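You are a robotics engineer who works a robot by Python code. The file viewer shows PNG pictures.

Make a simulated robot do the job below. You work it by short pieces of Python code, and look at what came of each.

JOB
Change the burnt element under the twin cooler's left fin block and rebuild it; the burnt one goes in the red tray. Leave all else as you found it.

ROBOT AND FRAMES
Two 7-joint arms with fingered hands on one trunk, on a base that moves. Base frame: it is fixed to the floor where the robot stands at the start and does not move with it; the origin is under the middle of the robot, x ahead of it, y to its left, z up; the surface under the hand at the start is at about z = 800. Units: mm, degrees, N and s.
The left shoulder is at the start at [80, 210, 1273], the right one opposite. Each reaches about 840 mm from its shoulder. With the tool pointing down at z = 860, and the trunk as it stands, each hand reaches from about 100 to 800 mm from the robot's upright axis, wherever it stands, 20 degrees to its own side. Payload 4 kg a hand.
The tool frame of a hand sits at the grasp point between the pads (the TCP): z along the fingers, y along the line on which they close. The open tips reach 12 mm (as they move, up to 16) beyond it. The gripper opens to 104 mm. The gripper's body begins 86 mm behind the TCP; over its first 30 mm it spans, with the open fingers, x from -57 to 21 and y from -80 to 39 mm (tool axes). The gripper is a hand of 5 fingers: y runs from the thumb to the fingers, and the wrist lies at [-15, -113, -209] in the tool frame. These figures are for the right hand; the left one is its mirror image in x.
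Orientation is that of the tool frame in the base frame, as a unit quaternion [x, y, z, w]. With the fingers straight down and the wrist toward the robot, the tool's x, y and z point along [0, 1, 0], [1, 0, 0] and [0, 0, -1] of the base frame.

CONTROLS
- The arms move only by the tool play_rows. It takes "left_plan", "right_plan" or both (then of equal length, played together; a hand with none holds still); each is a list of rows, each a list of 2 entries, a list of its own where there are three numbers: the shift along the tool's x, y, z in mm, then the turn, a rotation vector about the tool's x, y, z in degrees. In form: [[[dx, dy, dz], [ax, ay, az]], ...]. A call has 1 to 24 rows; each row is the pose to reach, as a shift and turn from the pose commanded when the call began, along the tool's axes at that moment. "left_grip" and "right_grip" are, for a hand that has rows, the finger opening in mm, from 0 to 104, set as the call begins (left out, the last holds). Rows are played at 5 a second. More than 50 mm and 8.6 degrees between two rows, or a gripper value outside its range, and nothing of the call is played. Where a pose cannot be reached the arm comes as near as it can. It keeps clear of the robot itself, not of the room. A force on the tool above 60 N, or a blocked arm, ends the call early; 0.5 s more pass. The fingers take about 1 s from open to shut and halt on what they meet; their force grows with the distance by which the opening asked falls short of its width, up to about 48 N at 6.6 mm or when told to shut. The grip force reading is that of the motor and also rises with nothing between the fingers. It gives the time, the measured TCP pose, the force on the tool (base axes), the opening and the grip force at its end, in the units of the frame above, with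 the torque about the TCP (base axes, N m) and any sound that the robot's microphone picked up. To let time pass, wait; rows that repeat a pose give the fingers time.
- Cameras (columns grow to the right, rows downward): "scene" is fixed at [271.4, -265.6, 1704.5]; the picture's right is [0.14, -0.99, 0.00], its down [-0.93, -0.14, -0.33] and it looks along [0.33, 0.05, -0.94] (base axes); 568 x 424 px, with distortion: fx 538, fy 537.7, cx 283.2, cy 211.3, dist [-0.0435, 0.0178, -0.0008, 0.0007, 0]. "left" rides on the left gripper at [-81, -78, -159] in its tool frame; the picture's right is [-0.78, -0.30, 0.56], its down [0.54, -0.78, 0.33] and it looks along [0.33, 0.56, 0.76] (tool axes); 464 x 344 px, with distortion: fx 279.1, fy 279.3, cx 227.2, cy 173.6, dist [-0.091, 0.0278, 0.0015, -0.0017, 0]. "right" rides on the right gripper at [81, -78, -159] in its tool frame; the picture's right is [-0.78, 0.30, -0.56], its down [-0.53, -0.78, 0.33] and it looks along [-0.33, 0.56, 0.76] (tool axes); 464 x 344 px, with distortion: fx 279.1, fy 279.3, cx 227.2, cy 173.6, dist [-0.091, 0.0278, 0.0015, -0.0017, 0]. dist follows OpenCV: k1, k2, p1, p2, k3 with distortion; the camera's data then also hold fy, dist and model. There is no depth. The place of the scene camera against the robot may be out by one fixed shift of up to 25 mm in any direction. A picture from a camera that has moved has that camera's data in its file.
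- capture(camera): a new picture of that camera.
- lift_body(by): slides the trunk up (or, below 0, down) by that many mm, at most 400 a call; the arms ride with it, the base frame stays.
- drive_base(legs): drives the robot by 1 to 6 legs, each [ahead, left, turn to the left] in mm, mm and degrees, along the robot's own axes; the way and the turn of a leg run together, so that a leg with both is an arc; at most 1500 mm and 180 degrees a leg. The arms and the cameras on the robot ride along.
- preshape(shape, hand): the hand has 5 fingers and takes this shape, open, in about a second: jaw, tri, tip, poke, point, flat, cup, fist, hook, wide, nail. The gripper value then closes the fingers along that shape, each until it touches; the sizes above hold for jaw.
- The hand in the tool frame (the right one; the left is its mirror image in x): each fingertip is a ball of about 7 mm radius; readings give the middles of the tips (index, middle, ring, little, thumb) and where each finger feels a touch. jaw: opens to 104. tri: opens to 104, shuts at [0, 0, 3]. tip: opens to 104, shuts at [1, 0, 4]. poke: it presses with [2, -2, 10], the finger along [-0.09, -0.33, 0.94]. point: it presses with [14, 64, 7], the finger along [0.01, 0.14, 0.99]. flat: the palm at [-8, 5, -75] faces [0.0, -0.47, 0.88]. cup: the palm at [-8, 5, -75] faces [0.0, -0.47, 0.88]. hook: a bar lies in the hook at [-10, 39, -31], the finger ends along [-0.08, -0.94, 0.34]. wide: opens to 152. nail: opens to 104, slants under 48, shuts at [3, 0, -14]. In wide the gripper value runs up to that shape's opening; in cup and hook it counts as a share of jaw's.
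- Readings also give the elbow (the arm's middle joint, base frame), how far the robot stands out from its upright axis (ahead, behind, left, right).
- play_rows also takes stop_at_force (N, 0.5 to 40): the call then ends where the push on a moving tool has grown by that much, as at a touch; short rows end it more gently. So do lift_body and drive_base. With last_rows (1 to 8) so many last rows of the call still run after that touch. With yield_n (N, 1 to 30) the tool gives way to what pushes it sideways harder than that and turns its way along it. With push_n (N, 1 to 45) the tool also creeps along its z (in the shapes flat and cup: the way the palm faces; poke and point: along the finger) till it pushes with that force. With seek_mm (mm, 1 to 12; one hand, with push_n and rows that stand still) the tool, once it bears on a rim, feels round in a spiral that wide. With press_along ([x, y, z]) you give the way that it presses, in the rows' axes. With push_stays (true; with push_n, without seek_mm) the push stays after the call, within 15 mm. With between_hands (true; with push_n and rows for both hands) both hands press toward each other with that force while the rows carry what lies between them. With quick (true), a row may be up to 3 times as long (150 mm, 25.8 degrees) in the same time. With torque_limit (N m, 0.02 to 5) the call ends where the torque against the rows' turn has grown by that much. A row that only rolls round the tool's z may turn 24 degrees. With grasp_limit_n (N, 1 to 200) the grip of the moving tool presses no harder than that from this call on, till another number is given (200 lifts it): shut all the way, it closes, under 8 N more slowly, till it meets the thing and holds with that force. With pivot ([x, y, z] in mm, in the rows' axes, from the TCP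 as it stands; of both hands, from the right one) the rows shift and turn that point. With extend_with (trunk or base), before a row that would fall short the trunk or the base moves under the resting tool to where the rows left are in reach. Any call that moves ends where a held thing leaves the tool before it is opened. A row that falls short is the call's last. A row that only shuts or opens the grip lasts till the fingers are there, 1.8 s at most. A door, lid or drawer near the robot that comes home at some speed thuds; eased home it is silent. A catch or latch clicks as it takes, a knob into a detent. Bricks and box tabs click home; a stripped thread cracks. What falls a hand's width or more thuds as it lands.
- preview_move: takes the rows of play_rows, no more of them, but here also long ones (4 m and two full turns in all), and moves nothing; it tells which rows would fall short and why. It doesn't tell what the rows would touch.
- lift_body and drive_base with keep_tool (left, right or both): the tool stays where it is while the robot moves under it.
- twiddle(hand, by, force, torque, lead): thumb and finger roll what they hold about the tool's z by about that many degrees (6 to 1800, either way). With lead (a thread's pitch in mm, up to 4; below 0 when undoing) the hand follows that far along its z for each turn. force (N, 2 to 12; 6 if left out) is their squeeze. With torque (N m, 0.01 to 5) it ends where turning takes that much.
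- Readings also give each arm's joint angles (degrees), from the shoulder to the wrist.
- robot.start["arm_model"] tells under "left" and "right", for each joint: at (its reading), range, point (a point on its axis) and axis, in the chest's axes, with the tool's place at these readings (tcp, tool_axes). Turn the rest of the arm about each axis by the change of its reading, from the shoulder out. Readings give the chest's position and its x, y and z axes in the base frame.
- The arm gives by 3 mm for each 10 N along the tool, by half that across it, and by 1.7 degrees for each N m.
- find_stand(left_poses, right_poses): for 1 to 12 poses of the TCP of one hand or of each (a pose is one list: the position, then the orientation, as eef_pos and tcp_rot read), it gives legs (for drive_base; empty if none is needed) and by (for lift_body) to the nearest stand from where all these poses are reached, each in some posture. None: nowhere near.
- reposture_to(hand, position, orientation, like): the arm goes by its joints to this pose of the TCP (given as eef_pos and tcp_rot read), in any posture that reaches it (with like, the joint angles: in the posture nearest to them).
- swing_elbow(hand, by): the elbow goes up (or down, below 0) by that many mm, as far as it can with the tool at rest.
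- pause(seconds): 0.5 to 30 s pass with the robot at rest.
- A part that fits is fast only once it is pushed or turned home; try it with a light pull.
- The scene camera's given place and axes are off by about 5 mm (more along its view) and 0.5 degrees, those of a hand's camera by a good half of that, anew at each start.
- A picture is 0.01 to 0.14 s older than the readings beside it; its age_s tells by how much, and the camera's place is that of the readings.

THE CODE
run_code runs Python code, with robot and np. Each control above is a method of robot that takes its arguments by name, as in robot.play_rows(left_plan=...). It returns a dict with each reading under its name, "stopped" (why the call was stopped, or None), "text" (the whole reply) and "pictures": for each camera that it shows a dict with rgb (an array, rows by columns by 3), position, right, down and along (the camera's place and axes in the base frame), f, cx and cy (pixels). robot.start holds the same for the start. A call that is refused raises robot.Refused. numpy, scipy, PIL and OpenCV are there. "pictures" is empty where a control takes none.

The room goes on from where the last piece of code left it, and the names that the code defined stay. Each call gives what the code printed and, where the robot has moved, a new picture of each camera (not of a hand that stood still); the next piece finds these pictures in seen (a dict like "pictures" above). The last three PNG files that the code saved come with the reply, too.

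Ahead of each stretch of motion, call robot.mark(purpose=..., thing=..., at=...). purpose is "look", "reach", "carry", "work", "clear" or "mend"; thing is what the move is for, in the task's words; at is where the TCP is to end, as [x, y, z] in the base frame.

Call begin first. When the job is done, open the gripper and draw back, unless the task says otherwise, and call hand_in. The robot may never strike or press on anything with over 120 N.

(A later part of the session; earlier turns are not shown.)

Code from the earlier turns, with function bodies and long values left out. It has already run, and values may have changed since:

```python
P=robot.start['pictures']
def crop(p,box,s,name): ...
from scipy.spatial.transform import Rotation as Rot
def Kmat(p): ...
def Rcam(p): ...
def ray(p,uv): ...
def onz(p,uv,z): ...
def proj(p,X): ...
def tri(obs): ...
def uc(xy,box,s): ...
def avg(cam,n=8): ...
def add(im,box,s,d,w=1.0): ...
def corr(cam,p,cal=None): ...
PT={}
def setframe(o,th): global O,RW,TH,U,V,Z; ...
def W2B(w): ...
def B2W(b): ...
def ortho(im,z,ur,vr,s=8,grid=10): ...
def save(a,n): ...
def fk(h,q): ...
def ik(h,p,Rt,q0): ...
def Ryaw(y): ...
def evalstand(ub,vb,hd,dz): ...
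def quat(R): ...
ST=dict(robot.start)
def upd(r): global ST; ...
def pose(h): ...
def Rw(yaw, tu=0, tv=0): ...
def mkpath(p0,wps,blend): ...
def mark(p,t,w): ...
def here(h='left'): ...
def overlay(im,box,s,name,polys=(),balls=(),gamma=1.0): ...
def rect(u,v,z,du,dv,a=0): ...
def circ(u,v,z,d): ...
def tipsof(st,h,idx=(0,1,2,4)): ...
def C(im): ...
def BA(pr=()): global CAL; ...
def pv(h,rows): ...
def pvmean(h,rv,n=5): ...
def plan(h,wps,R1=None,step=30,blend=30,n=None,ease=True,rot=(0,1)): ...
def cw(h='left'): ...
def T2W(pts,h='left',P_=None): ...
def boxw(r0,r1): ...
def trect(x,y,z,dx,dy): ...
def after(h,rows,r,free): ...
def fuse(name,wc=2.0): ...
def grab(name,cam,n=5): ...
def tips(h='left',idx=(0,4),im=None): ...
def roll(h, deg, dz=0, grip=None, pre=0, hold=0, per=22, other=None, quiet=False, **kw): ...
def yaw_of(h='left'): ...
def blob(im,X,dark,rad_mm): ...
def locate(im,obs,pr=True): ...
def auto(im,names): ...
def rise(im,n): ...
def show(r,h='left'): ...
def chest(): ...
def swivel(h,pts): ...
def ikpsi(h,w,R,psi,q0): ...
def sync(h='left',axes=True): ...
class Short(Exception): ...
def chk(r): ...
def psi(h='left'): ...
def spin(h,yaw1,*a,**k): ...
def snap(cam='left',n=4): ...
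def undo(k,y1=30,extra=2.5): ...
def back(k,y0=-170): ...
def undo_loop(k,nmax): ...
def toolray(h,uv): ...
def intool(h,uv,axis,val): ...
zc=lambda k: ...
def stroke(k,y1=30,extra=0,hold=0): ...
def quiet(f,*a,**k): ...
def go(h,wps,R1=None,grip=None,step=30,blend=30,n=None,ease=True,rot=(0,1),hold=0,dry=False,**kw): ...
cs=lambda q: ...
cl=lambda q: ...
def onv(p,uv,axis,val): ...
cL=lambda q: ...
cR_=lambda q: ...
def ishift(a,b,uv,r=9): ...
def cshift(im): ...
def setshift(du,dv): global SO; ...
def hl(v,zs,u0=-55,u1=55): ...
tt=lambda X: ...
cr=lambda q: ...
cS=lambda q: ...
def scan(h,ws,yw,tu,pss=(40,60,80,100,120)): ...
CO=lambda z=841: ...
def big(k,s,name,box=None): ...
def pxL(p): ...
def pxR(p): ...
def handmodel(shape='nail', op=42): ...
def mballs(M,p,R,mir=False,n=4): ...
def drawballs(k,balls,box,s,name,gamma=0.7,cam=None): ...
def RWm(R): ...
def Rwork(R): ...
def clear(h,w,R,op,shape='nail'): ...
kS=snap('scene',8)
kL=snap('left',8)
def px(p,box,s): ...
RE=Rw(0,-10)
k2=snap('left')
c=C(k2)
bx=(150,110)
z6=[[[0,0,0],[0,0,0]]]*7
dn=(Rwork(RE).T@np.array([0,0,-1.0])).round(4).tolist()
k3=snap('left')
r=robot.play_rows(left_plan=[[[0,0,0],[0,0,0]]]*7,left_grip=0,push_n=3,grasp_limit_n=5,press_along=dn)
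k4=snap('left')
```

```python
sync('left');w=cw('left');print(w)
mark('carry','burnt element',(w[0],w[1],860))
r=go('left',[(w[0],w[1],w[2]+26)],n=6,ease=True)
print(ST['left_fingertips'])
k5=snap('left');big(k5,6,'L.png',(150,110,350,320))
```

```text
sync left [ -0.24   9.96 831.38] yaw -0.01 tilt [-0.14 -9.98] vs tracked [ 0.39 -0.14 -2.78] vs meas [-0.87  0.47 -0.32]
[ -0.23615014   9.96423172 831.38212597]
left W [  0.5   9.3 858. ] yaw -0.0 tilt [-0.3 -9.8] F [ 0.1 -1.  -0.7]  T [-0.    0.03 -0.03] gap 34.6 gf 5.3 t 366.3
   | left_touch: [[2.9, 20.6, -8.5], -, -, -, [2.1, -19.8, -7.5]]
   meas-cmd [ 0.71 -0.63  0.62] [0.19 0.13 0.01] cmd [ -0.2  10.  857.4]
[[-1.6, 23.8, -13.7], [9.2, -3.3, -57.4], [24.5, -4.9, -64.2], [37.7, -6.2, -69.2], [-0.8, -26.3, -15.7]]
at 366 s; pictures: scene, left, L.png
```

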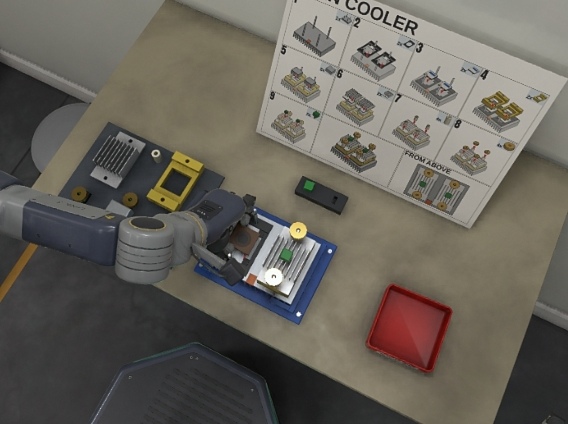

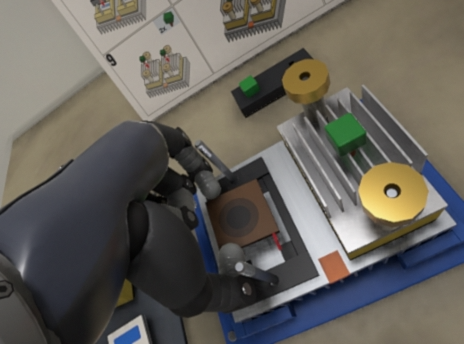

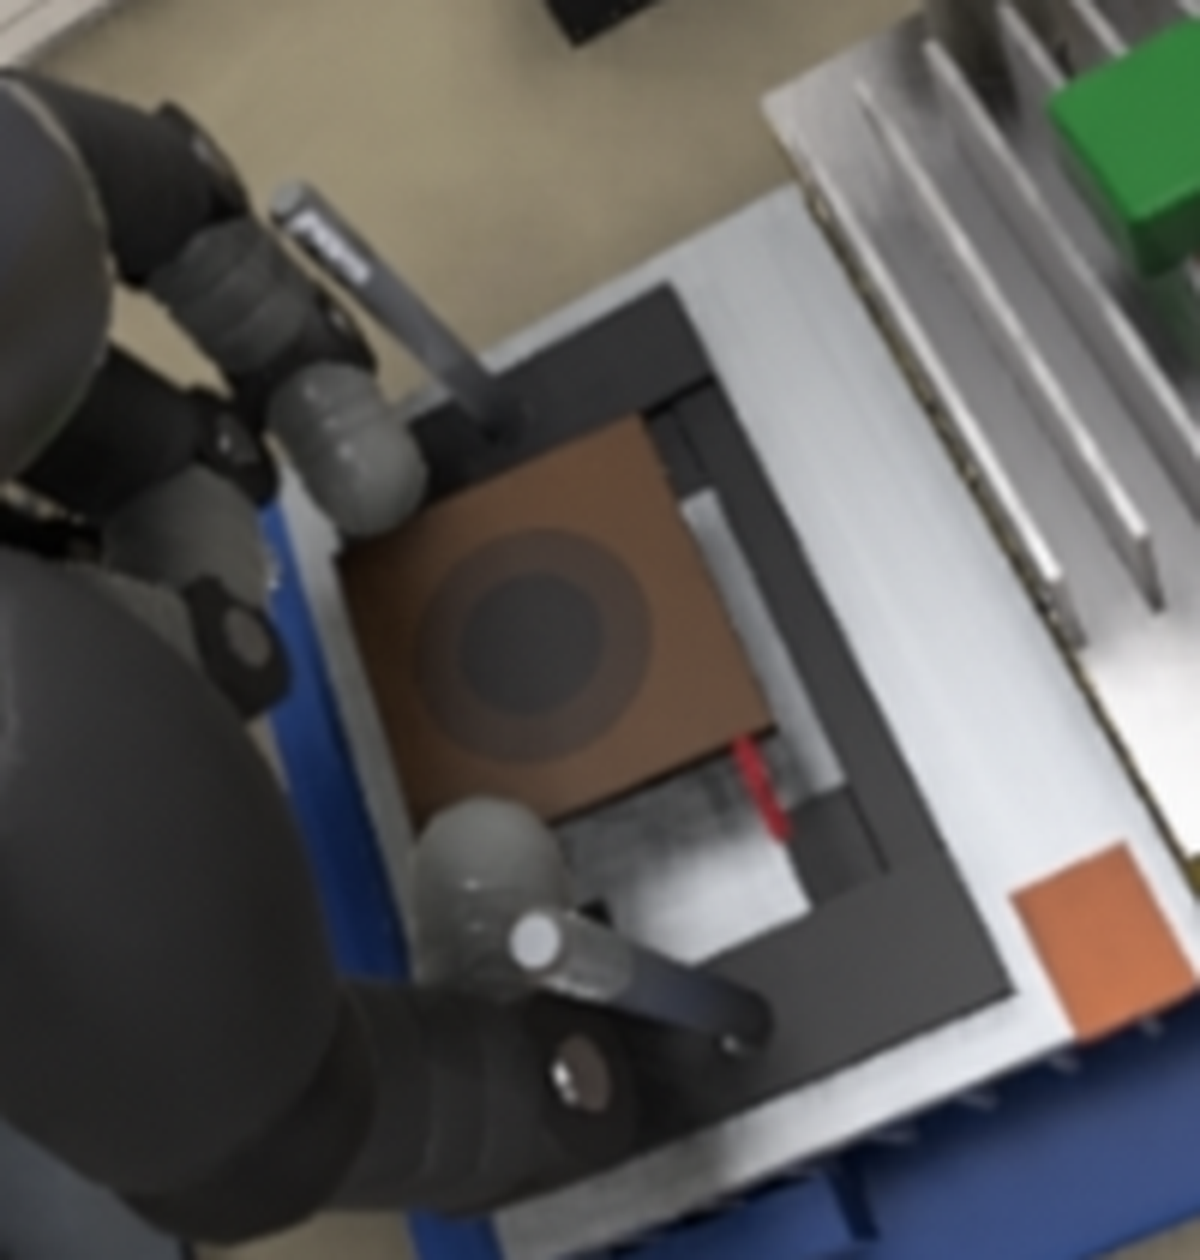

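```python
def Rz(a): return Rot.from_euler('z',a,degrees=True).as_matrix()
def trayclear(w,R,op):
    Rk=Rwork(R);best=[]
    for q,r_,nm in mballs(handmodel('nail',op),np.array(w,float),Rk,mir=True,n=7):
        l=Rz(-3.4)@(q-np.array([-0.3,-299,0]))
        dh=52-max(abs(l[0]),abs(l[1]))
        dz=q[2]-831
        d=(np.hypot(dh,dz) if dz>0 else dh)-r_ if dh>0 else dz-r_
        best.append((round(d,1),nm))
    return sorted(best)[:3]
for yw in(-41.6,):
  R=Rz(yw)@RE
  for z in(801,805):
    for off in(0,4,-4):
        w=np.array([-0.3,-299,z])+Rwork(R)@np.array([off,0,0]);w[2]=z
        print(yw,z,off,np.round(w,1),trayclear(w,R,35),trayclear(w,R,42))
RT=Rz(-41.6)@RE
go('left',[(-0.2,10,925),(0,-80,935),(0,-299,925),(-0.3,-299,850)],R1=RT,n=24,rot=(0.25,0.85),dry=True)
```

```text
-41.6 801 0 [  -0.3 -299.   801. ] [(np.float64(-0.4), 'rProx'), (np.float64(0.1), 'rMid'), (np.float64(2.2), 'rProx')] [(np.float64(-0.4), 'rProx'), (np.float64(0.1), 'rMid'), (np.float64(2.2), 'rProx')]
-41.6 801 4 [   2.3 -296.1  801. ] [(np.float64(-3.1), 'rProx'), (np.float64(-2.6), 'rMid'), (np.float64(0.7), 'rProx')] [(np.float64(-3.1), 'rProx'), (np.float64(-2.6), 'rMid'), (np.float64(-0.2), 'tProx')]
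-41.6 801 -4 [  -2.9 -301.9  801. ] [(np.float64(2.3), 'rProx'), (np.float64(2.8), 'rMid'), (np.float64(4.1), 'rProx')] [(np.float64(2.3), 'rProx'), (np.float64(2.8), 'rMid'), (np.float64(4.1), 'rProx')]
-41.6 805 0 [  -0.3 -299.   805. ] [(np.float64(1.3), 'rProx'), (np.float64(1.8), 'rMid'), (np.float64(4.8), 'tProx')] [(np.float64(1.3), 'rProx'), (np.float64(1.8), 'rMid'), (np.float64(2.5), 'tProx')]
-41.6 805 4 [   2.3 -296.1  805. ] [(np.float64(-0.8), 'rProx'), (np.float64(-0.3), 'rMid'), (np.float64(2.0), 'tProx')] [(np.float64(-0.8), 'rProx'), (np.float64(-0.3), 'rMid'), (np.float64(-0.2), 'tProx')]
-41.6 805 -4 [  -2.9 -301.9  805. ] [(np.float64(3.7), 'rProx'), (np.float64(4.2), 'rMid'), (np.float64(7.1), 'rProx')] [(np.float64(3.7), 'rProx'), (np.float64(4.2), 'rMid'), (np.float64(5.3), 'tProx')]
every row is in reach
left fingertips at the last pose, as now bent (base frame): [[438.0, -466.0, 864.0], [440.0, -433.0, 905.0], [454.0, -423.0, 909.0], [464.0, -416.0, 912.0], [414.0, -422.0, 865.0]]
at 366 s; pictures: scene
```

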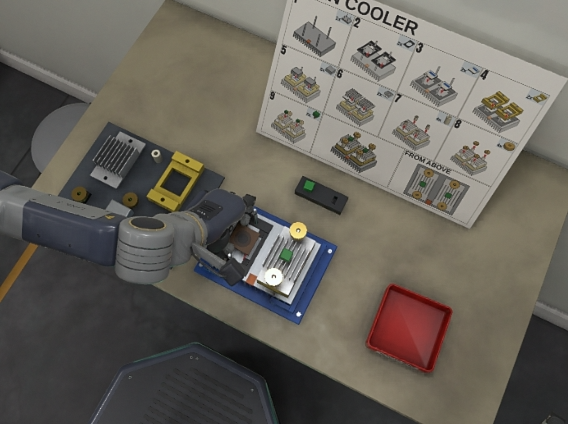

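```python
mark('carry','burnt element to the red tray',(-3.5,-302.6,802))
r=go('left',[(-0.2,10,935),(-3.5,-302.6,935),(-3.5,-302.6,835)],R1=RT,n=24,blend=25,rot=(0.3,0.8))
k6=snap('left');big(k6,3,'L.png');print(psi('left'))
```

```text
left W [  -4.3 -302.7  835.9] yaw -41.4 tilt [-6.6 -7.6] F [ 0.2 -0.   1.1]  T [-0.    0.03 -0.01] gap 34.3 gf 5.2 t 371.6
   | left_touch: [[1.2, 19.8, -8.1], -, -, -, [2.3, -21.1, -7.0]]
   meas-cmd [-0.8  -0.07  0.9 ] [-0.1   0.05  0.17] cmd [  -3.5 -302.6  835. ]
   psi 65 [-26.6, 63.0, -76.6, 56.6, 40.0, -52.0, 50.5] elbow [ -89.  113. 1051.] chest z 1194.8
None
at 372 s; pictures: scene, left, L.png
```

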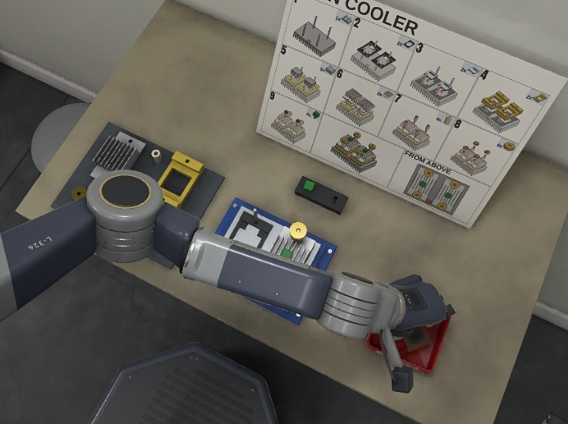

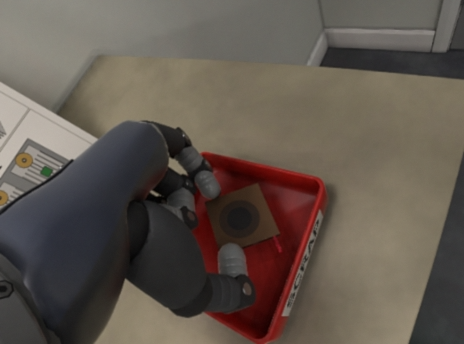

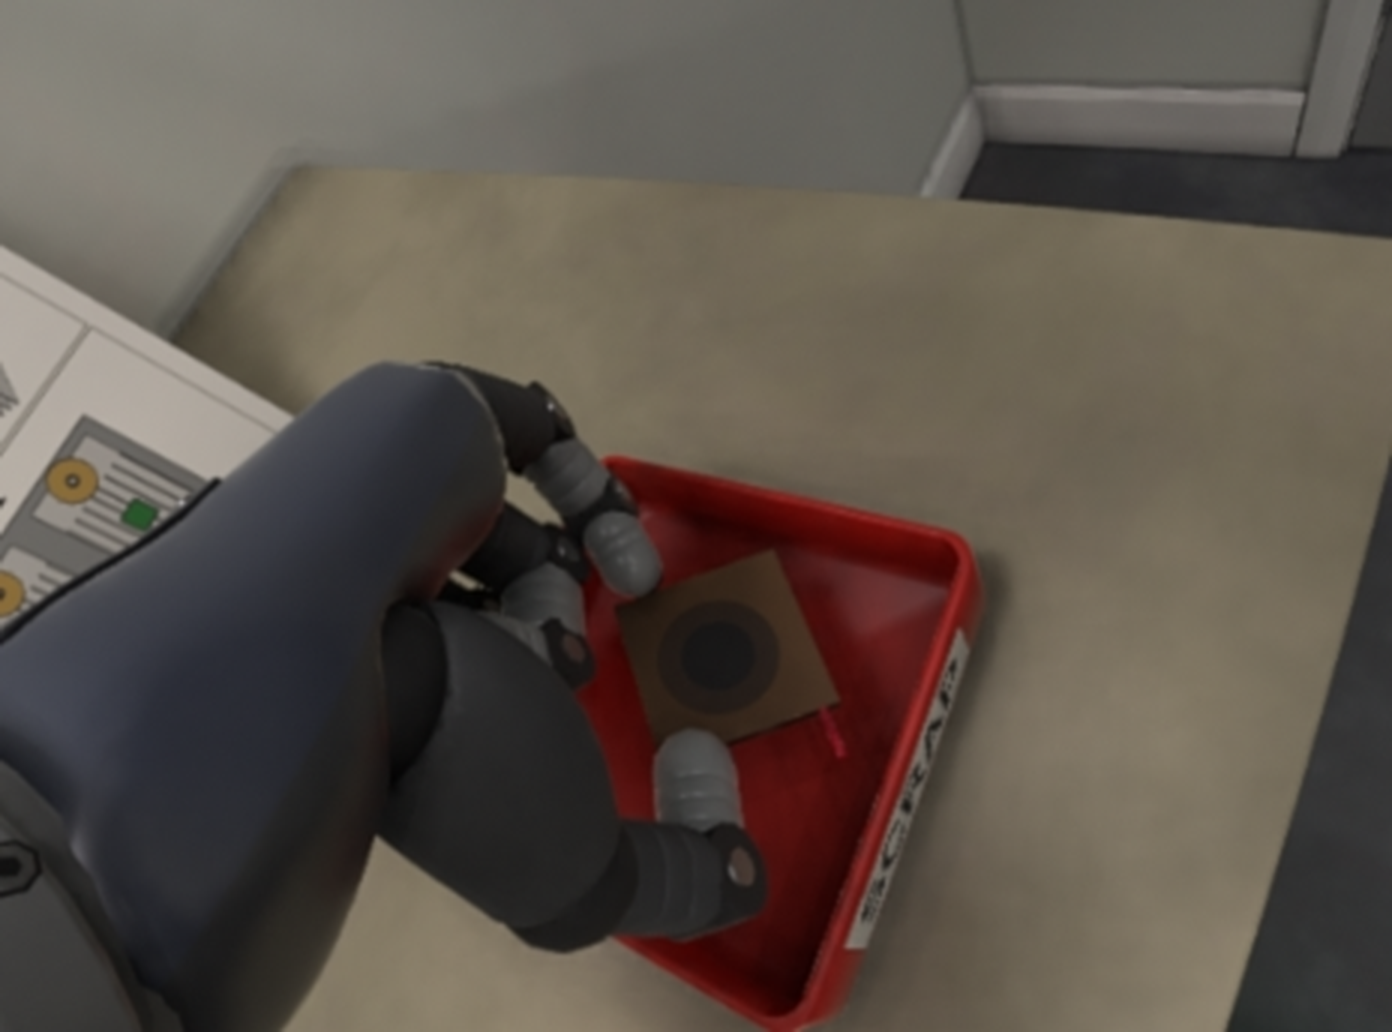

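```python
c=C(k6)
for p in[(608,456),(972,532),(795,1040)]: print(np.round(B2W(onz(c,px(p,(0,0),3),830)),1))
r=go('left',[(-3.5,-302.6,800)],n=8,ease=False,stop_at_force=2.0)
sync('left')
k7=snap('left');big(k7,3,'L.png')
```

```text
[  54.3 -348.8  830. ]
[ -48.  -356.9  830. ]
[ -56.  -248.6  830. ]
left W [  -4.  -302.2  800.8] yaw -41.3 tilt [-6.7 -7.7] F [-0.3 -0.9  1.6]  T [ 0.04  0.   -0.02] gap 34.3 gf 5.0 t 373.6
   | left_touch: [[2.2, 19.7, -7.9], -, -, -, [1.7, -20.3, -7.1]]
   meas-cmd [-0.55  0.43  0.8 ] [-0.25  0.08  0.28] cmd [  -3.5 -302.6  800. ]
sync left [  -3.61 -302.51  800.28] yaw -41.62 tilt [-6.66 -7.49] vs tracked [-0.11  0.09  0.28] vs meas [ 0.44 -0.35 -0.52]
at 374 s; pictures: scene, left, L.png
```

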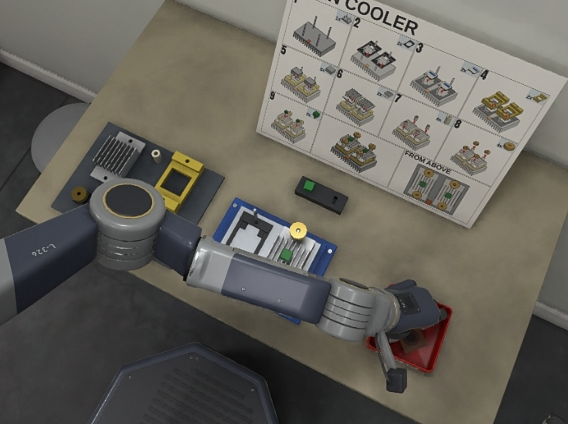

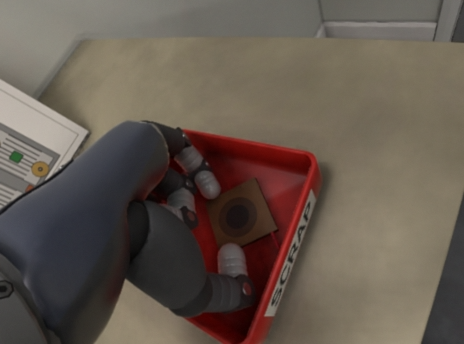

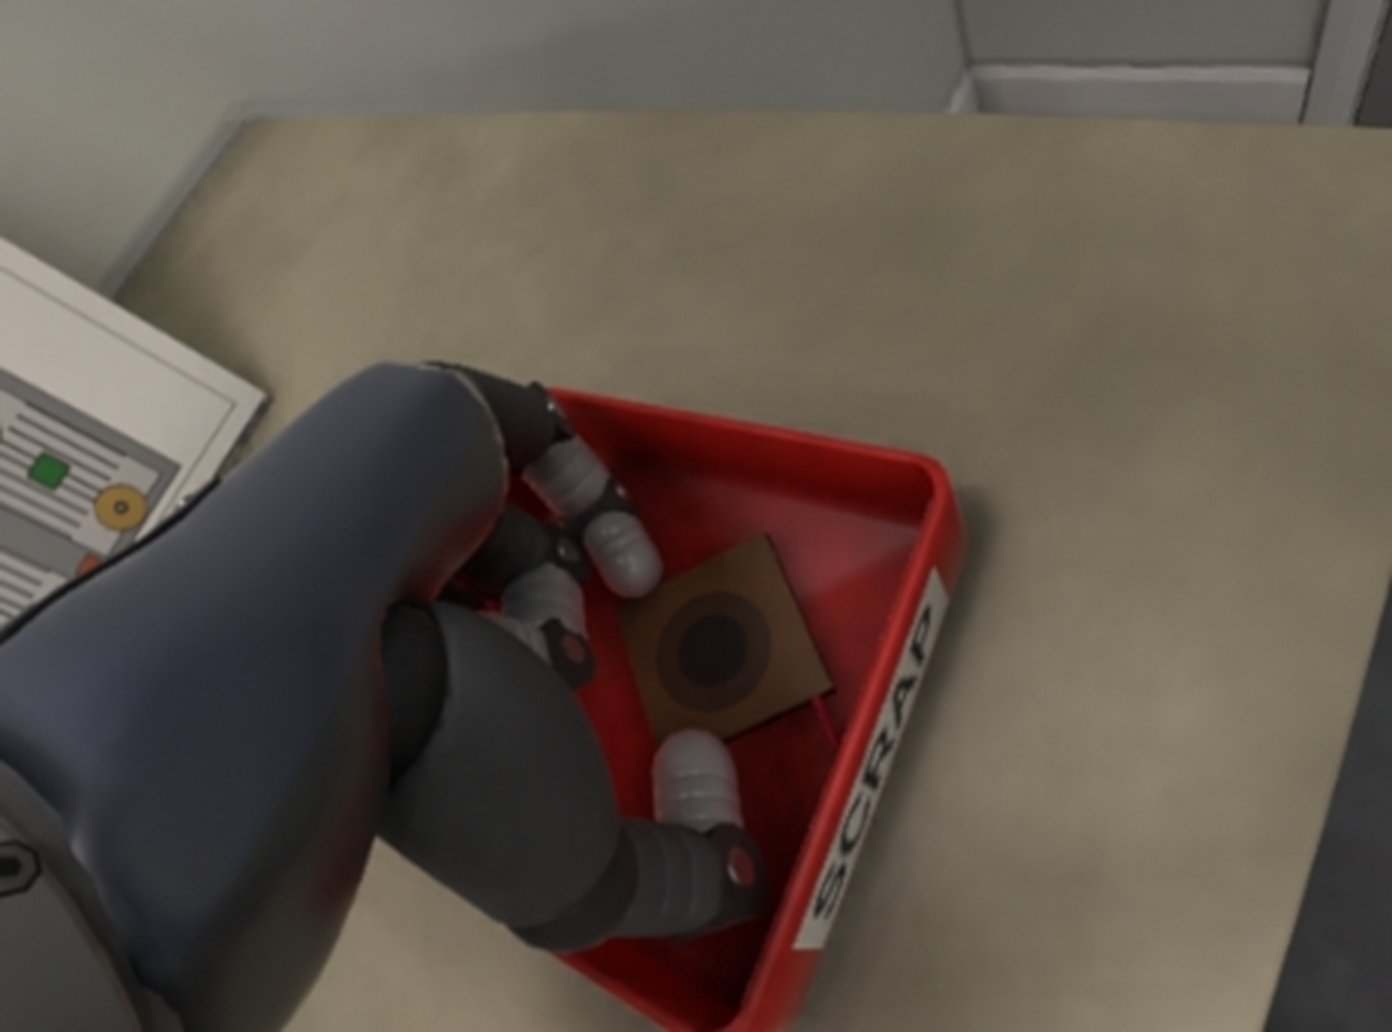

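```python
kLtip=kL
mark('clear','burnt element in the red tray',(-3.6,-302.5,930))
r=robot.play_rows(left_plan=[[[0,0,0],[0,0,0]]]*2,left_grip=42);upd(r);show(r)
r=go('left',[(-3.6,-302.5,880)],n=6)
k8=snap('left');big(k8,2.5,'L.png')
big(kLtip,7,'T.png',(140,110,290,320))
```

```text
left W [  -4.2 -302.1  800.6] yaw -41.3 tilt [-6.7 -7.7] F [ 0.2 -0.7  0.2] Fm [0.3 0.1 0.2] T [-0.03  0.01 -0.01] gap 41.8 gf 0.0 t 374.8
left W [  -2.4 -301.2  880. ] yaw -41.3 tilt [-6.6 -7.8] F [-0.4  0.2  0.3]  T [-0.02  0.02  0.01] gap 41.8 gf 0.0 t 376.5
   meas-cmd [1.22 1.32 0.  ] [-0.29 -0.03  0.32] cmd [  -3.6 -302.5  880. ]
at 376 s; pictures: scene, left, L.png, T.png
```

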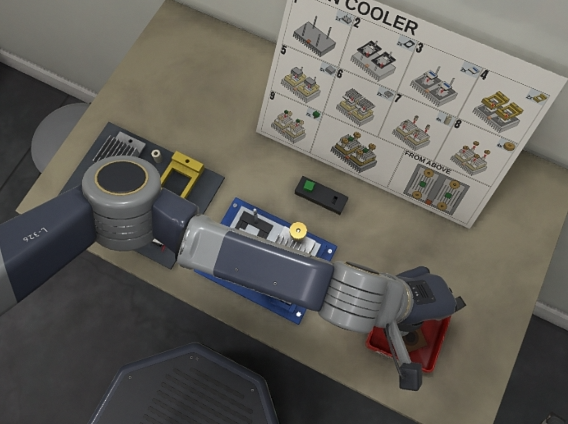

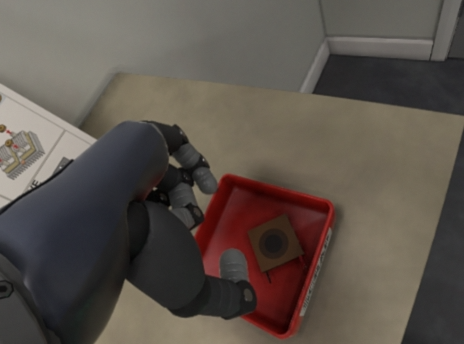

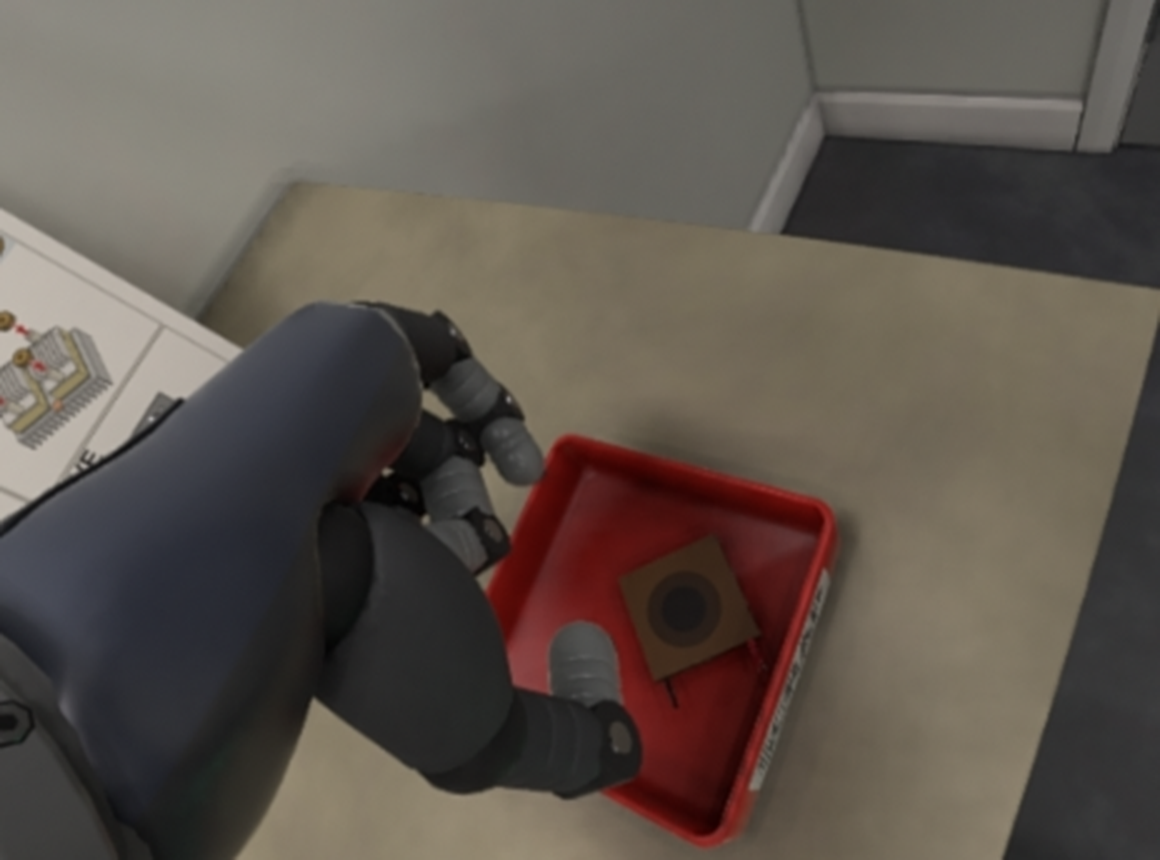

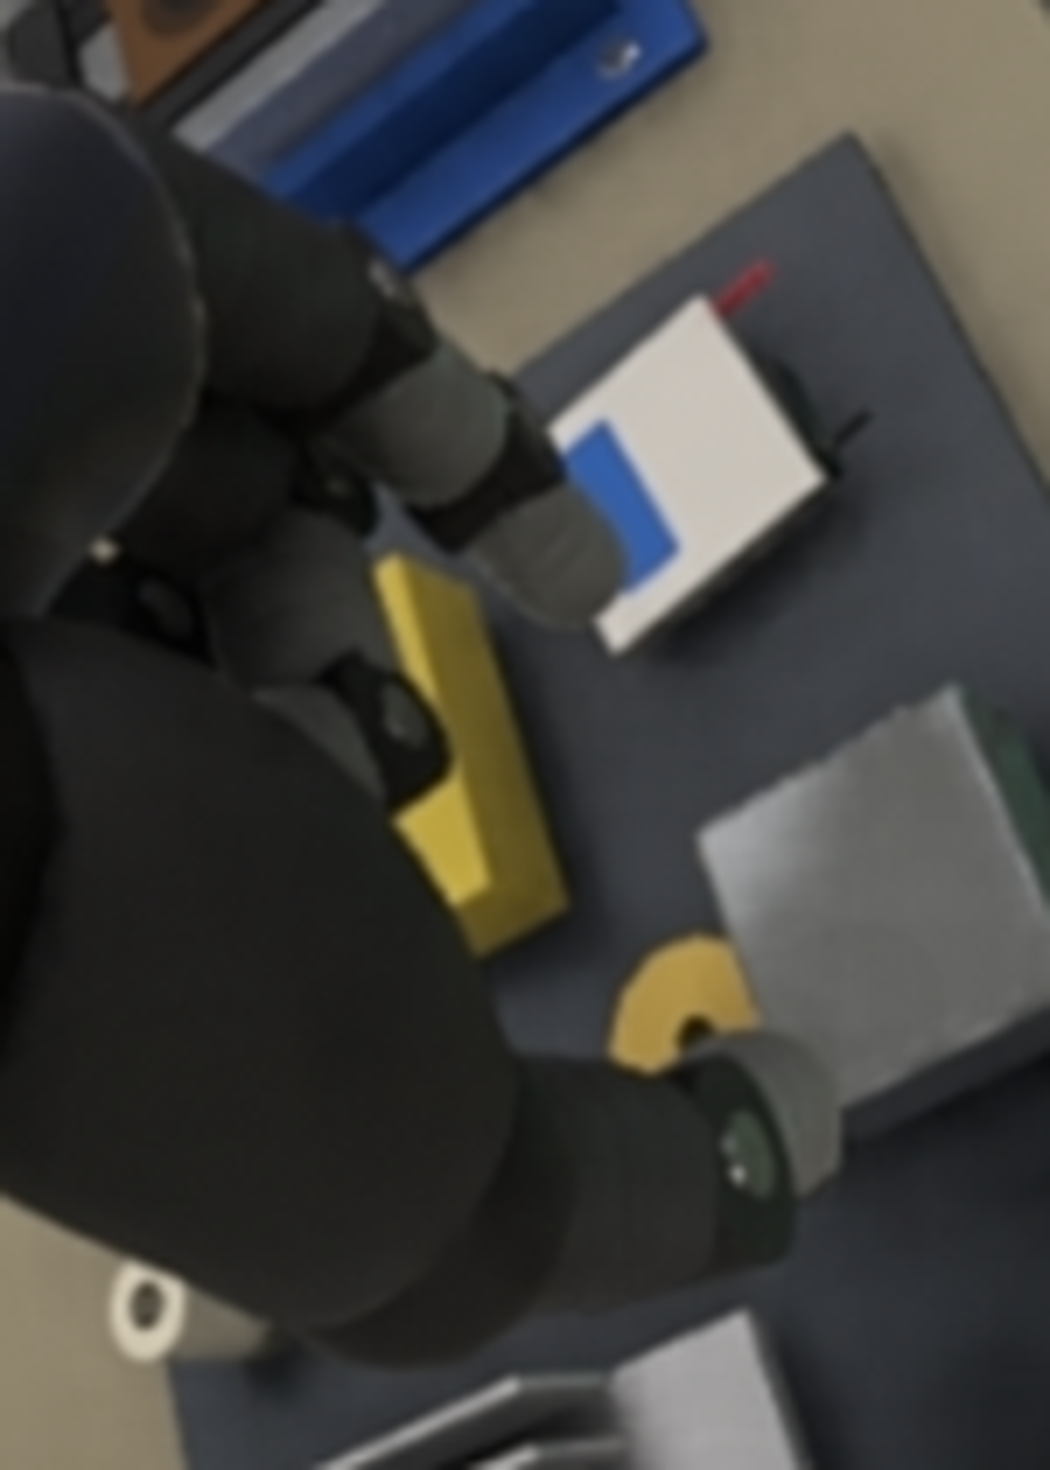

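```python
bx=(140,110)
for nm,p,x in [('iPIP',(383,277),-10.4),('iDIP',(512,402),-7.5),('itip',(560,565),0),('tIP',(748,1155),-9),('mDIP',(402,716),2.3),('ttip',(770,1110),0)]:
    print(nm,np.round(intool('left',px(p,bx,7),0,x),1))
c=C(kLtip)
for nm,p,z in [('frFLtop',(490,885),831.1),('frFLbot',(568,907),812.1),('frFRtop',(397,553),831.1),('frFRbot',(472,590),812.1),('eFR',(700,294),818.9),('eFL',(824,480),818.9),('eBL',(615,657),818.9),('eBR',(549,428),818.9),('bBR',(698,834),840),('bFR',(956,686),840)]:
    print(nm,np.round(B2W(onz(c,px(p,bx,7),z)),1))
cs=C(kS)
big(kS,9,'S.png',(90,130,230,260))
```

```text
iPIP [-10.4  44.1 -33.6]
iDIP [ -7.5  41.  -10.7]
itip [ 0.  29.5  2.2]
tIP [ -9.  -40.2 -18.6]
mDIP [  2.3   3.1 -31.3]
ttip [  0.  -30.9   5.9]
frFLtop [ -0.7 190.7 831.1]
frFLbot [ -0.5 190.8 812.1]
frFRtop [ -1.3 134.1 831.1]
frFRbot [ -1.1 134.5 812.1]
eFR [-59.  117.3 818.9]
eFL [-64.8 157.6 818.9]
eBL [-24.6 163.5 818.9]
eBR [-27.1 121.8 818.9]
bBR [-37.5 204.  840. ]
bFR [-75.8 204.5 840. ]
at 376 s; pictures: S.png
```

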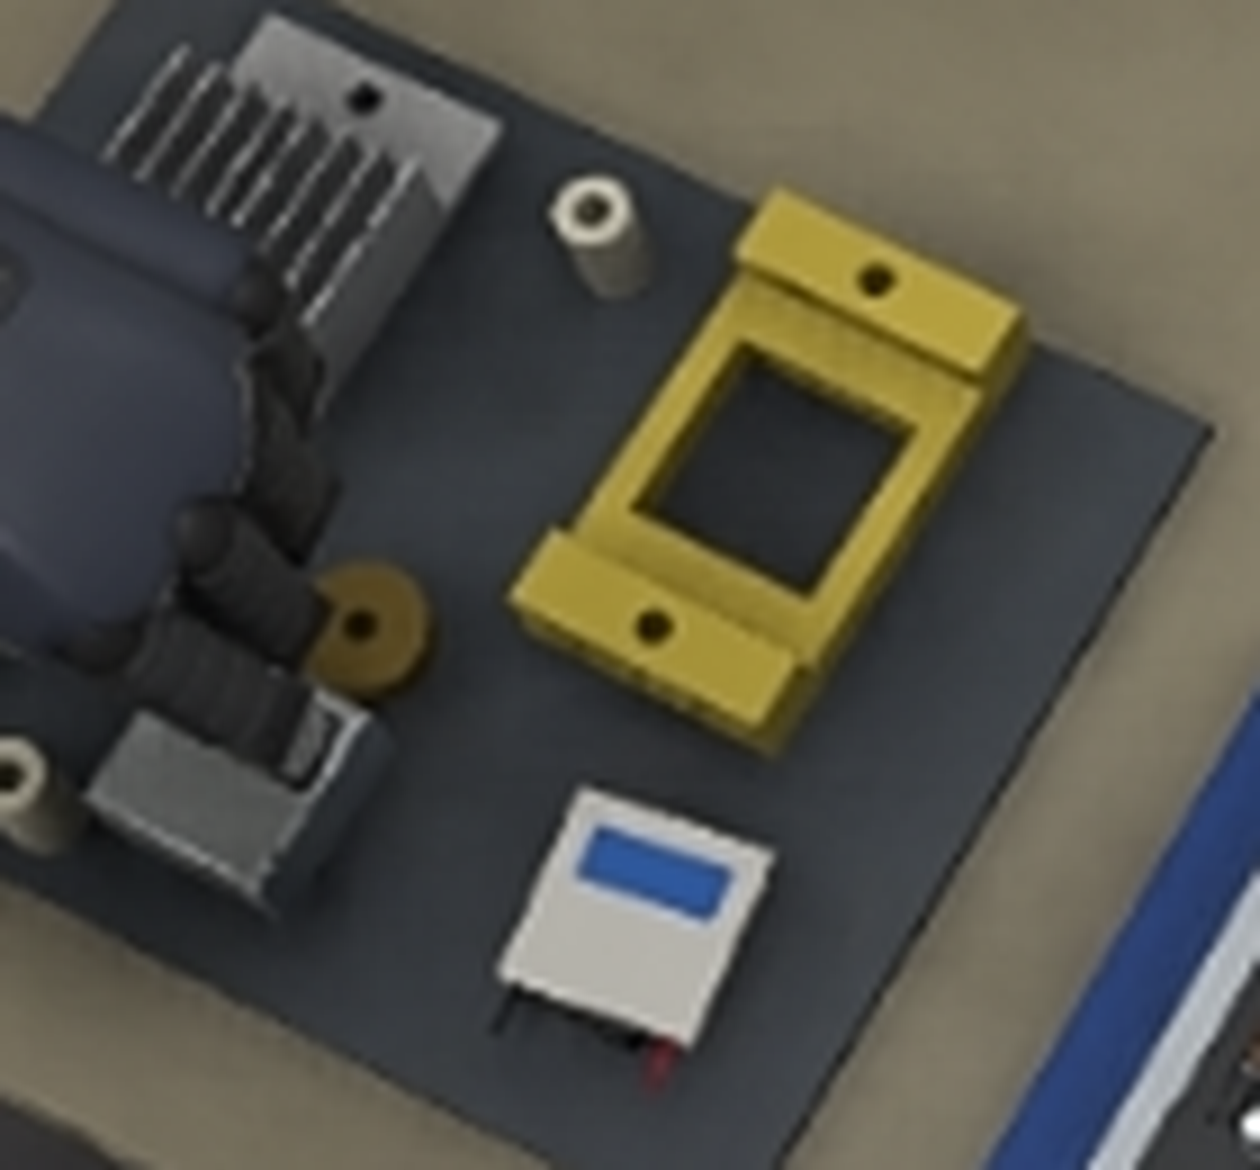

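```python
def boxd(q,lo,hi):
    d=np.maximum(np.maximum(np.array(lo)-q,q-np.array(hi)),0);return np.linalg.norm(d)
BOX={'frame':((-1.2,134,812),(97,190.7,831.1)),'block':((-76,200,819),(-36,243,840.5))}
def clr2(w,R,op):
    res={}
    for q,r_,nm in mballs(handmodel('nail',op),np.array(w,float),Rwork(R),mir=True,n=9):
        for b,(lo,hi) in BOX.items():
            res[(b,nm)]=min(res.get((b,nm),99),boxd(q,lo,hi)-r_)
    return sorted([(round(float(v),1),k) for k,v in res.items()])[:4]
Ec=np.array([-43.0,141.0,818.9]);ya=8.4;RS=Rz(ya)@RE
def sp(du,dz): return Ec+Rz(ya)@np.array([du,9.6,0])+np.array([0,0,-9.6+dz])
for du,dz in[(0,0),(-2,0),(-8,4),(-8,10),(-8,20)]:
    print(du,dz,np.round(sp(du,dz),1),clr2(sp(du,dz),RS,42))
go('left',[(-3.6,-295,935),(-25,40,930),tuple(sp(-8,75)),tuple(sp(-8,35))],R1=RS,n=24,blend=30,rot=(0.1,0.6),dry=True)
```

```text
0 0 [-44.4 150.5 809.3] [(-6.8, ('frame', 'iMid')), (-6.4, ('frame', 'iD')), (2.1, ('block', 'lProx')), (2.4, ('block', 'lMid'))]
-2 0 [-46.4 150.2 809.3] [(-5.7, ('frame', 'iMid')), (-4.4, ('frame', 'iD')), (1.9, ('block', 'lProx')), (2.4, ('block', 'lMid'))]
-8 4 [-52.3 149.3 813.3] [(1.4, ('frame', 'iMid')), (1.7, ('frame', 'iD')), (4.3, ('block', 'rProx')), (4.8, ('block', 'rMid'))]
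-8 10 [-52.3 149.3 819.3] [(4.5, ('frame', 'iD')), (4.5, ('frame', 'iMid')), (7.5, ('block', 'rProx')), (8.0, ('block', 'rMid'))]
-8 20 [-52.3 149.3 829.3] [(12.6, ('frame', 'iD')), (12.6, ('frame', 'iMid')), (15.3, ('block', 'rProx')), (15.8, ('block', 'rMid'))]
every row is in reach
left fingertips at the last pose, as now bent (base frame): [[547.0, -8.0, 858.0], [518.0, 13.0, 889.0], [520.0, 31.0, 895.0], [520.0, 43.0, 899.0], [491.0, 3.0, 859.0]]
at 376 s; pictures: scene
```

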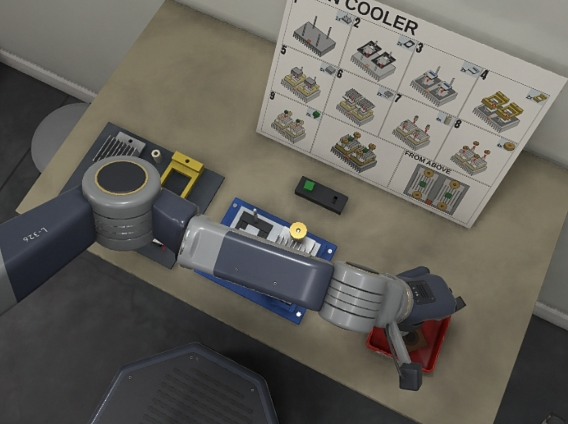

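```python
mark('reach','new element',tuple(sp(-2,0)))
r=go('left',[(-3.6,-295,935),(-25,40,930),tuple(sp(-8,75)),tuple(sp(-8,25))],R1=RS,n=24,blend=30,rot=(0.1,0.6))
psi('left')
k9=snap('left',6);big(k9,6,'L.png',(170,120,370,320));kS9=snap('scene')
```

```text
left W [-50.6 149.6 834.8] yaw 8.6 tilt [  1.4 -10. ] F [ 0.2 -0.5  0.1]  T [-0.   -0.02  0.  ] gap 41.8 gf 0.0 t 381.8
   meas-cmd [1.76 0.25 0.5 ] [-0.12  0.07  0.22] cmd [-52.3 149.3 834.3]
   psi 68 [74.0, 57.3, -126.5, 128.4, 7.3, -70.5, 85.8] elbow [-278.  468. 1040.] chest z 1192.6
at 382 s; pictures: scene, left, L.png
```

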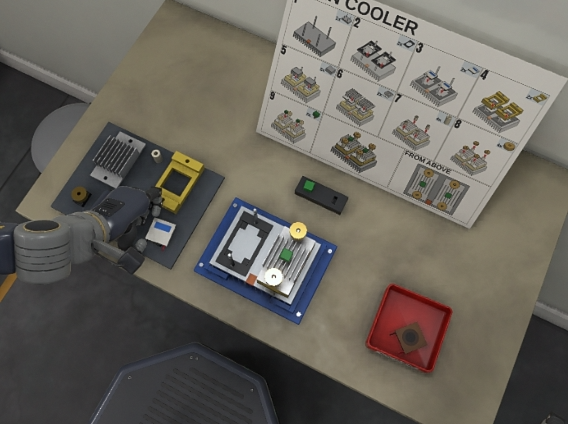

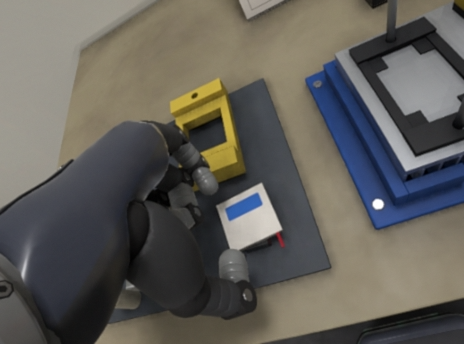

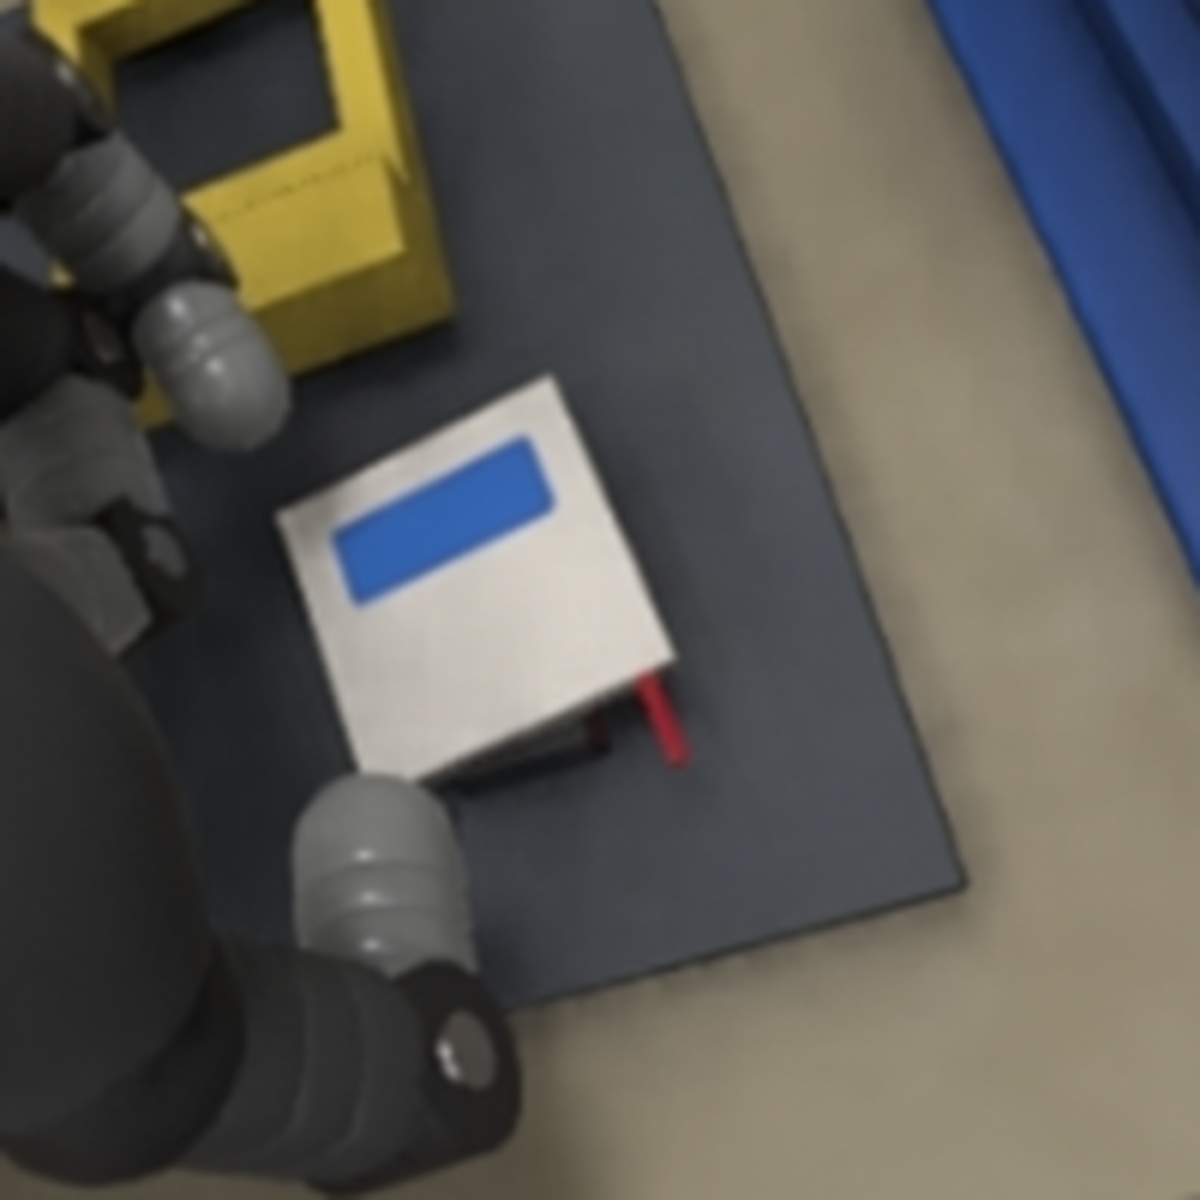

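```python
print(auto(k9,['scrFL','scrBL']))
bx=(170,120)
print(locate(k9,{'eBL':px((275,517),bx,6),'eBR':px((552,374),bx,6),'eFR':px((677,657),bx,6),'matFR':px((967,883),bx,6),'scrFL':(377.5,204.0),'scrBL':(317,83.3)}))
c=C(k9)
P={}
for nm,p,z in [('BL',(275,517),818.9),('BR',(552,374),818.9),('FR',(677,657),818.9),('frFRtop',(403,246),831.1),('frFRbot',(455,315),812.1),('pedFR',(610,750),804),('pedFRt',(590,718),815)]:
    P[nm]=B2W(onz(c,px(p,bx,6),z));print(nm,np.round(P[nm],1))
print('centre',(P['BL']+P['FR'])/2,np.degrees(np.arctan2(*(P['BR']-P['FR'])[[1,0]])),np.degrees(np.arctan2(*(P['BL']-P['BR'])[[1,0]]))-90,np.linalg.norm(P['BR']-P['FR']),np.linalg.norm(P['BR']-P['BL']))
sync('left')
```

```text
2 features
L_84 located TCP [-51.63 149.83 835.17] shift [-0.2   0.24  0.56] res [ 0.   0.2 -0.1 -0.3]
[-51.62518374 149.82828196 835.16713586]
Traceback (most recent call last):
  File "code116", line 4, in <module>
    print(locate(k9,{'eBL':px((275,517),bx,6),'eBR':px((552,374),bx,6),'eFR':px((677,657),bx,6),'matFR':px((967,883),bx,6),'scrFL':(377.5,204.0),'scrBL':(317,83.3)}))
          ~~~~~~^^^^^^^^^^^^^^^^^^^^^^^^^^^^^^^^^^^^^^^^^^^^^^^^^^^^^^^^^^^^^^^^^^^^^^^^^^^^^^^^^^^^^^^^^^^^^^^^^^^^^^^^^^^^^^^^^^^^^^^^^^^^^^^^^^^^^^^^^^^^^^^^^^^^^
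  File "code33", line 20, in locate
    s=least_squares(f,np.zeros(6),loss='soft_l1',f_scale=2);DP[im]=s.x
  File "code33", line 19, in f
    return np.concatenate([(proj(q,X)[0]-uv)/0.3 for X,uv in obs]+[x/np.array([.8,.8,.6,.08,.08,.08])])
                                                     ^^^^
ValueError: too many values to unpack (expected 2)
at 382 s; pictures: none, as the robot has not moved
```

```python
print(auto(k9,['scrFL','scrBL']))
c=C(k9)
P={}
for nm,p,z in [('BL',(275,517),818.9),('BR',(552,374),818.9),('FR',(677,657),818.9),('frFRtop',(403,246),831.1),('frFRbot',(455,315),812.1),('pedFR',(610,750),804),('pedFRt',(590,718),815),('matFR',(967,883),803.1)]:
    P[nm]=B2W(onz(c,px(p,bx,6),z));print(nm,np.round(P[nm],1))
print([ (k,np.round(B2W(PT[k]),1)) for k in('eBL','eBR','eFR','matFR')])
print('centre',(P['BL']+P['FR'])/2,np.degrees(np.arctan2(*(P['BR']-P['FR'])[[1,0]])),np.degrees(np.arctan2(*(P['BL']-P['BR'])[[1,0]]))-90,np.linalg.norm(P['BR']-P['FR']),np.linalg.norm(P['BR']-P['BL']))
sync('left')
```

```text
2 features
L_84 located TCP [-51.62 149.82 835.16] shift [-0.2   0.23  0.55] res [ 0.   0.2 -0.1 -0.3]
[-51.61790607 149.819344   835.16463747]
BL [-26.  165.1 818.9]
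BR [-20.2 124.4 818.9]
FR [-60.3 118.8 818.9]
frFRtop [ -1.8 136.4 831.1]
frFRbot [ -2.7 136.7 812.1]
pedFR [-64.1 132.4 804. ]
pedFRt [-62.9 131.3 815. ]
matFR [-89.8  96.9 803.1]
[('eBL', array([-26.4, 163.9, 818.9])), ('eBR', array([-20.4, 124.2, 819. ])), ('eFR', array([-60.3, 118.6, 818.8])), ('matFR', array([-89.5,  96.6, 803.2]))]
centre [-43.14945297 141.94735911 818.9       ] 7.976915132291325 8.161022465443367 40.44592915135238 41.14490566191178
sync left [-52.37 149.24 834.26] yaw 8.42 tilt [ 1.45 -9.78] vs tracked [-0.06 -0.09 -0.04] vs meas [-1.82 -0.35 -0.54]
at 382 s; pictures: scene
```

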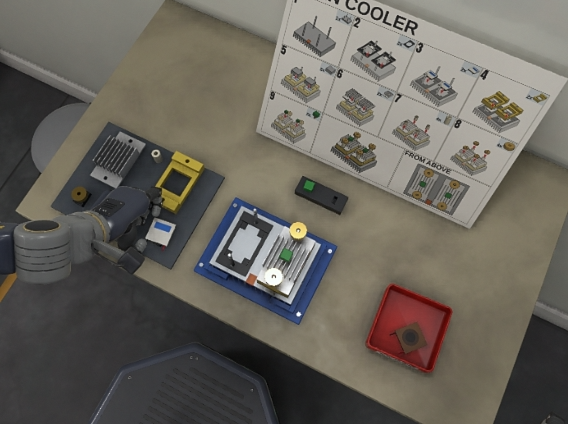

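```python
Ec=np.array([-43.9,141.2,818.6]);ya=8.2;RS=Rz(ya)@RE
mark('reach','new element (easing the frame back to make room)',tuple(sp(-1.5,0)))
r=go('left',[tuple(sp(-9,10)),tuple(sp(-9,4.5)),tuple(sp(-1.2,4.5)),tuple(sp(-1.8,0))],R1=RS,n=14,ease=False,blend=1.5,stop_at_force=3)
print(r['stopped'],ST['left_fingertips'])
k10=snap('left',6);big(k10,6,'L.png',(170,120,370,320))
```

```text
left W [-47.5 151.5 809.7] yaw 8.0 tilt [ 1.3 -9.8] F [ 0.1 -0.4  0.1]  T [0.   0.   0.01] gap 41.8 gf 0.1 t 384.9
   meas-cmd [-0.44  1.01  0.7 ] [ 0.05  0.06 -0.22] cmd [-47.1 150.4 809. ]
None [[-0.9, 28.2, -12.8], [8.9, -3.2, -47.5], [25.0, -6.7, -55.2], [36.1, -7.5, -62.3], [-0.5, -28.3, -15.5]]
at 385 s; pictures: scene, left, L.png
```

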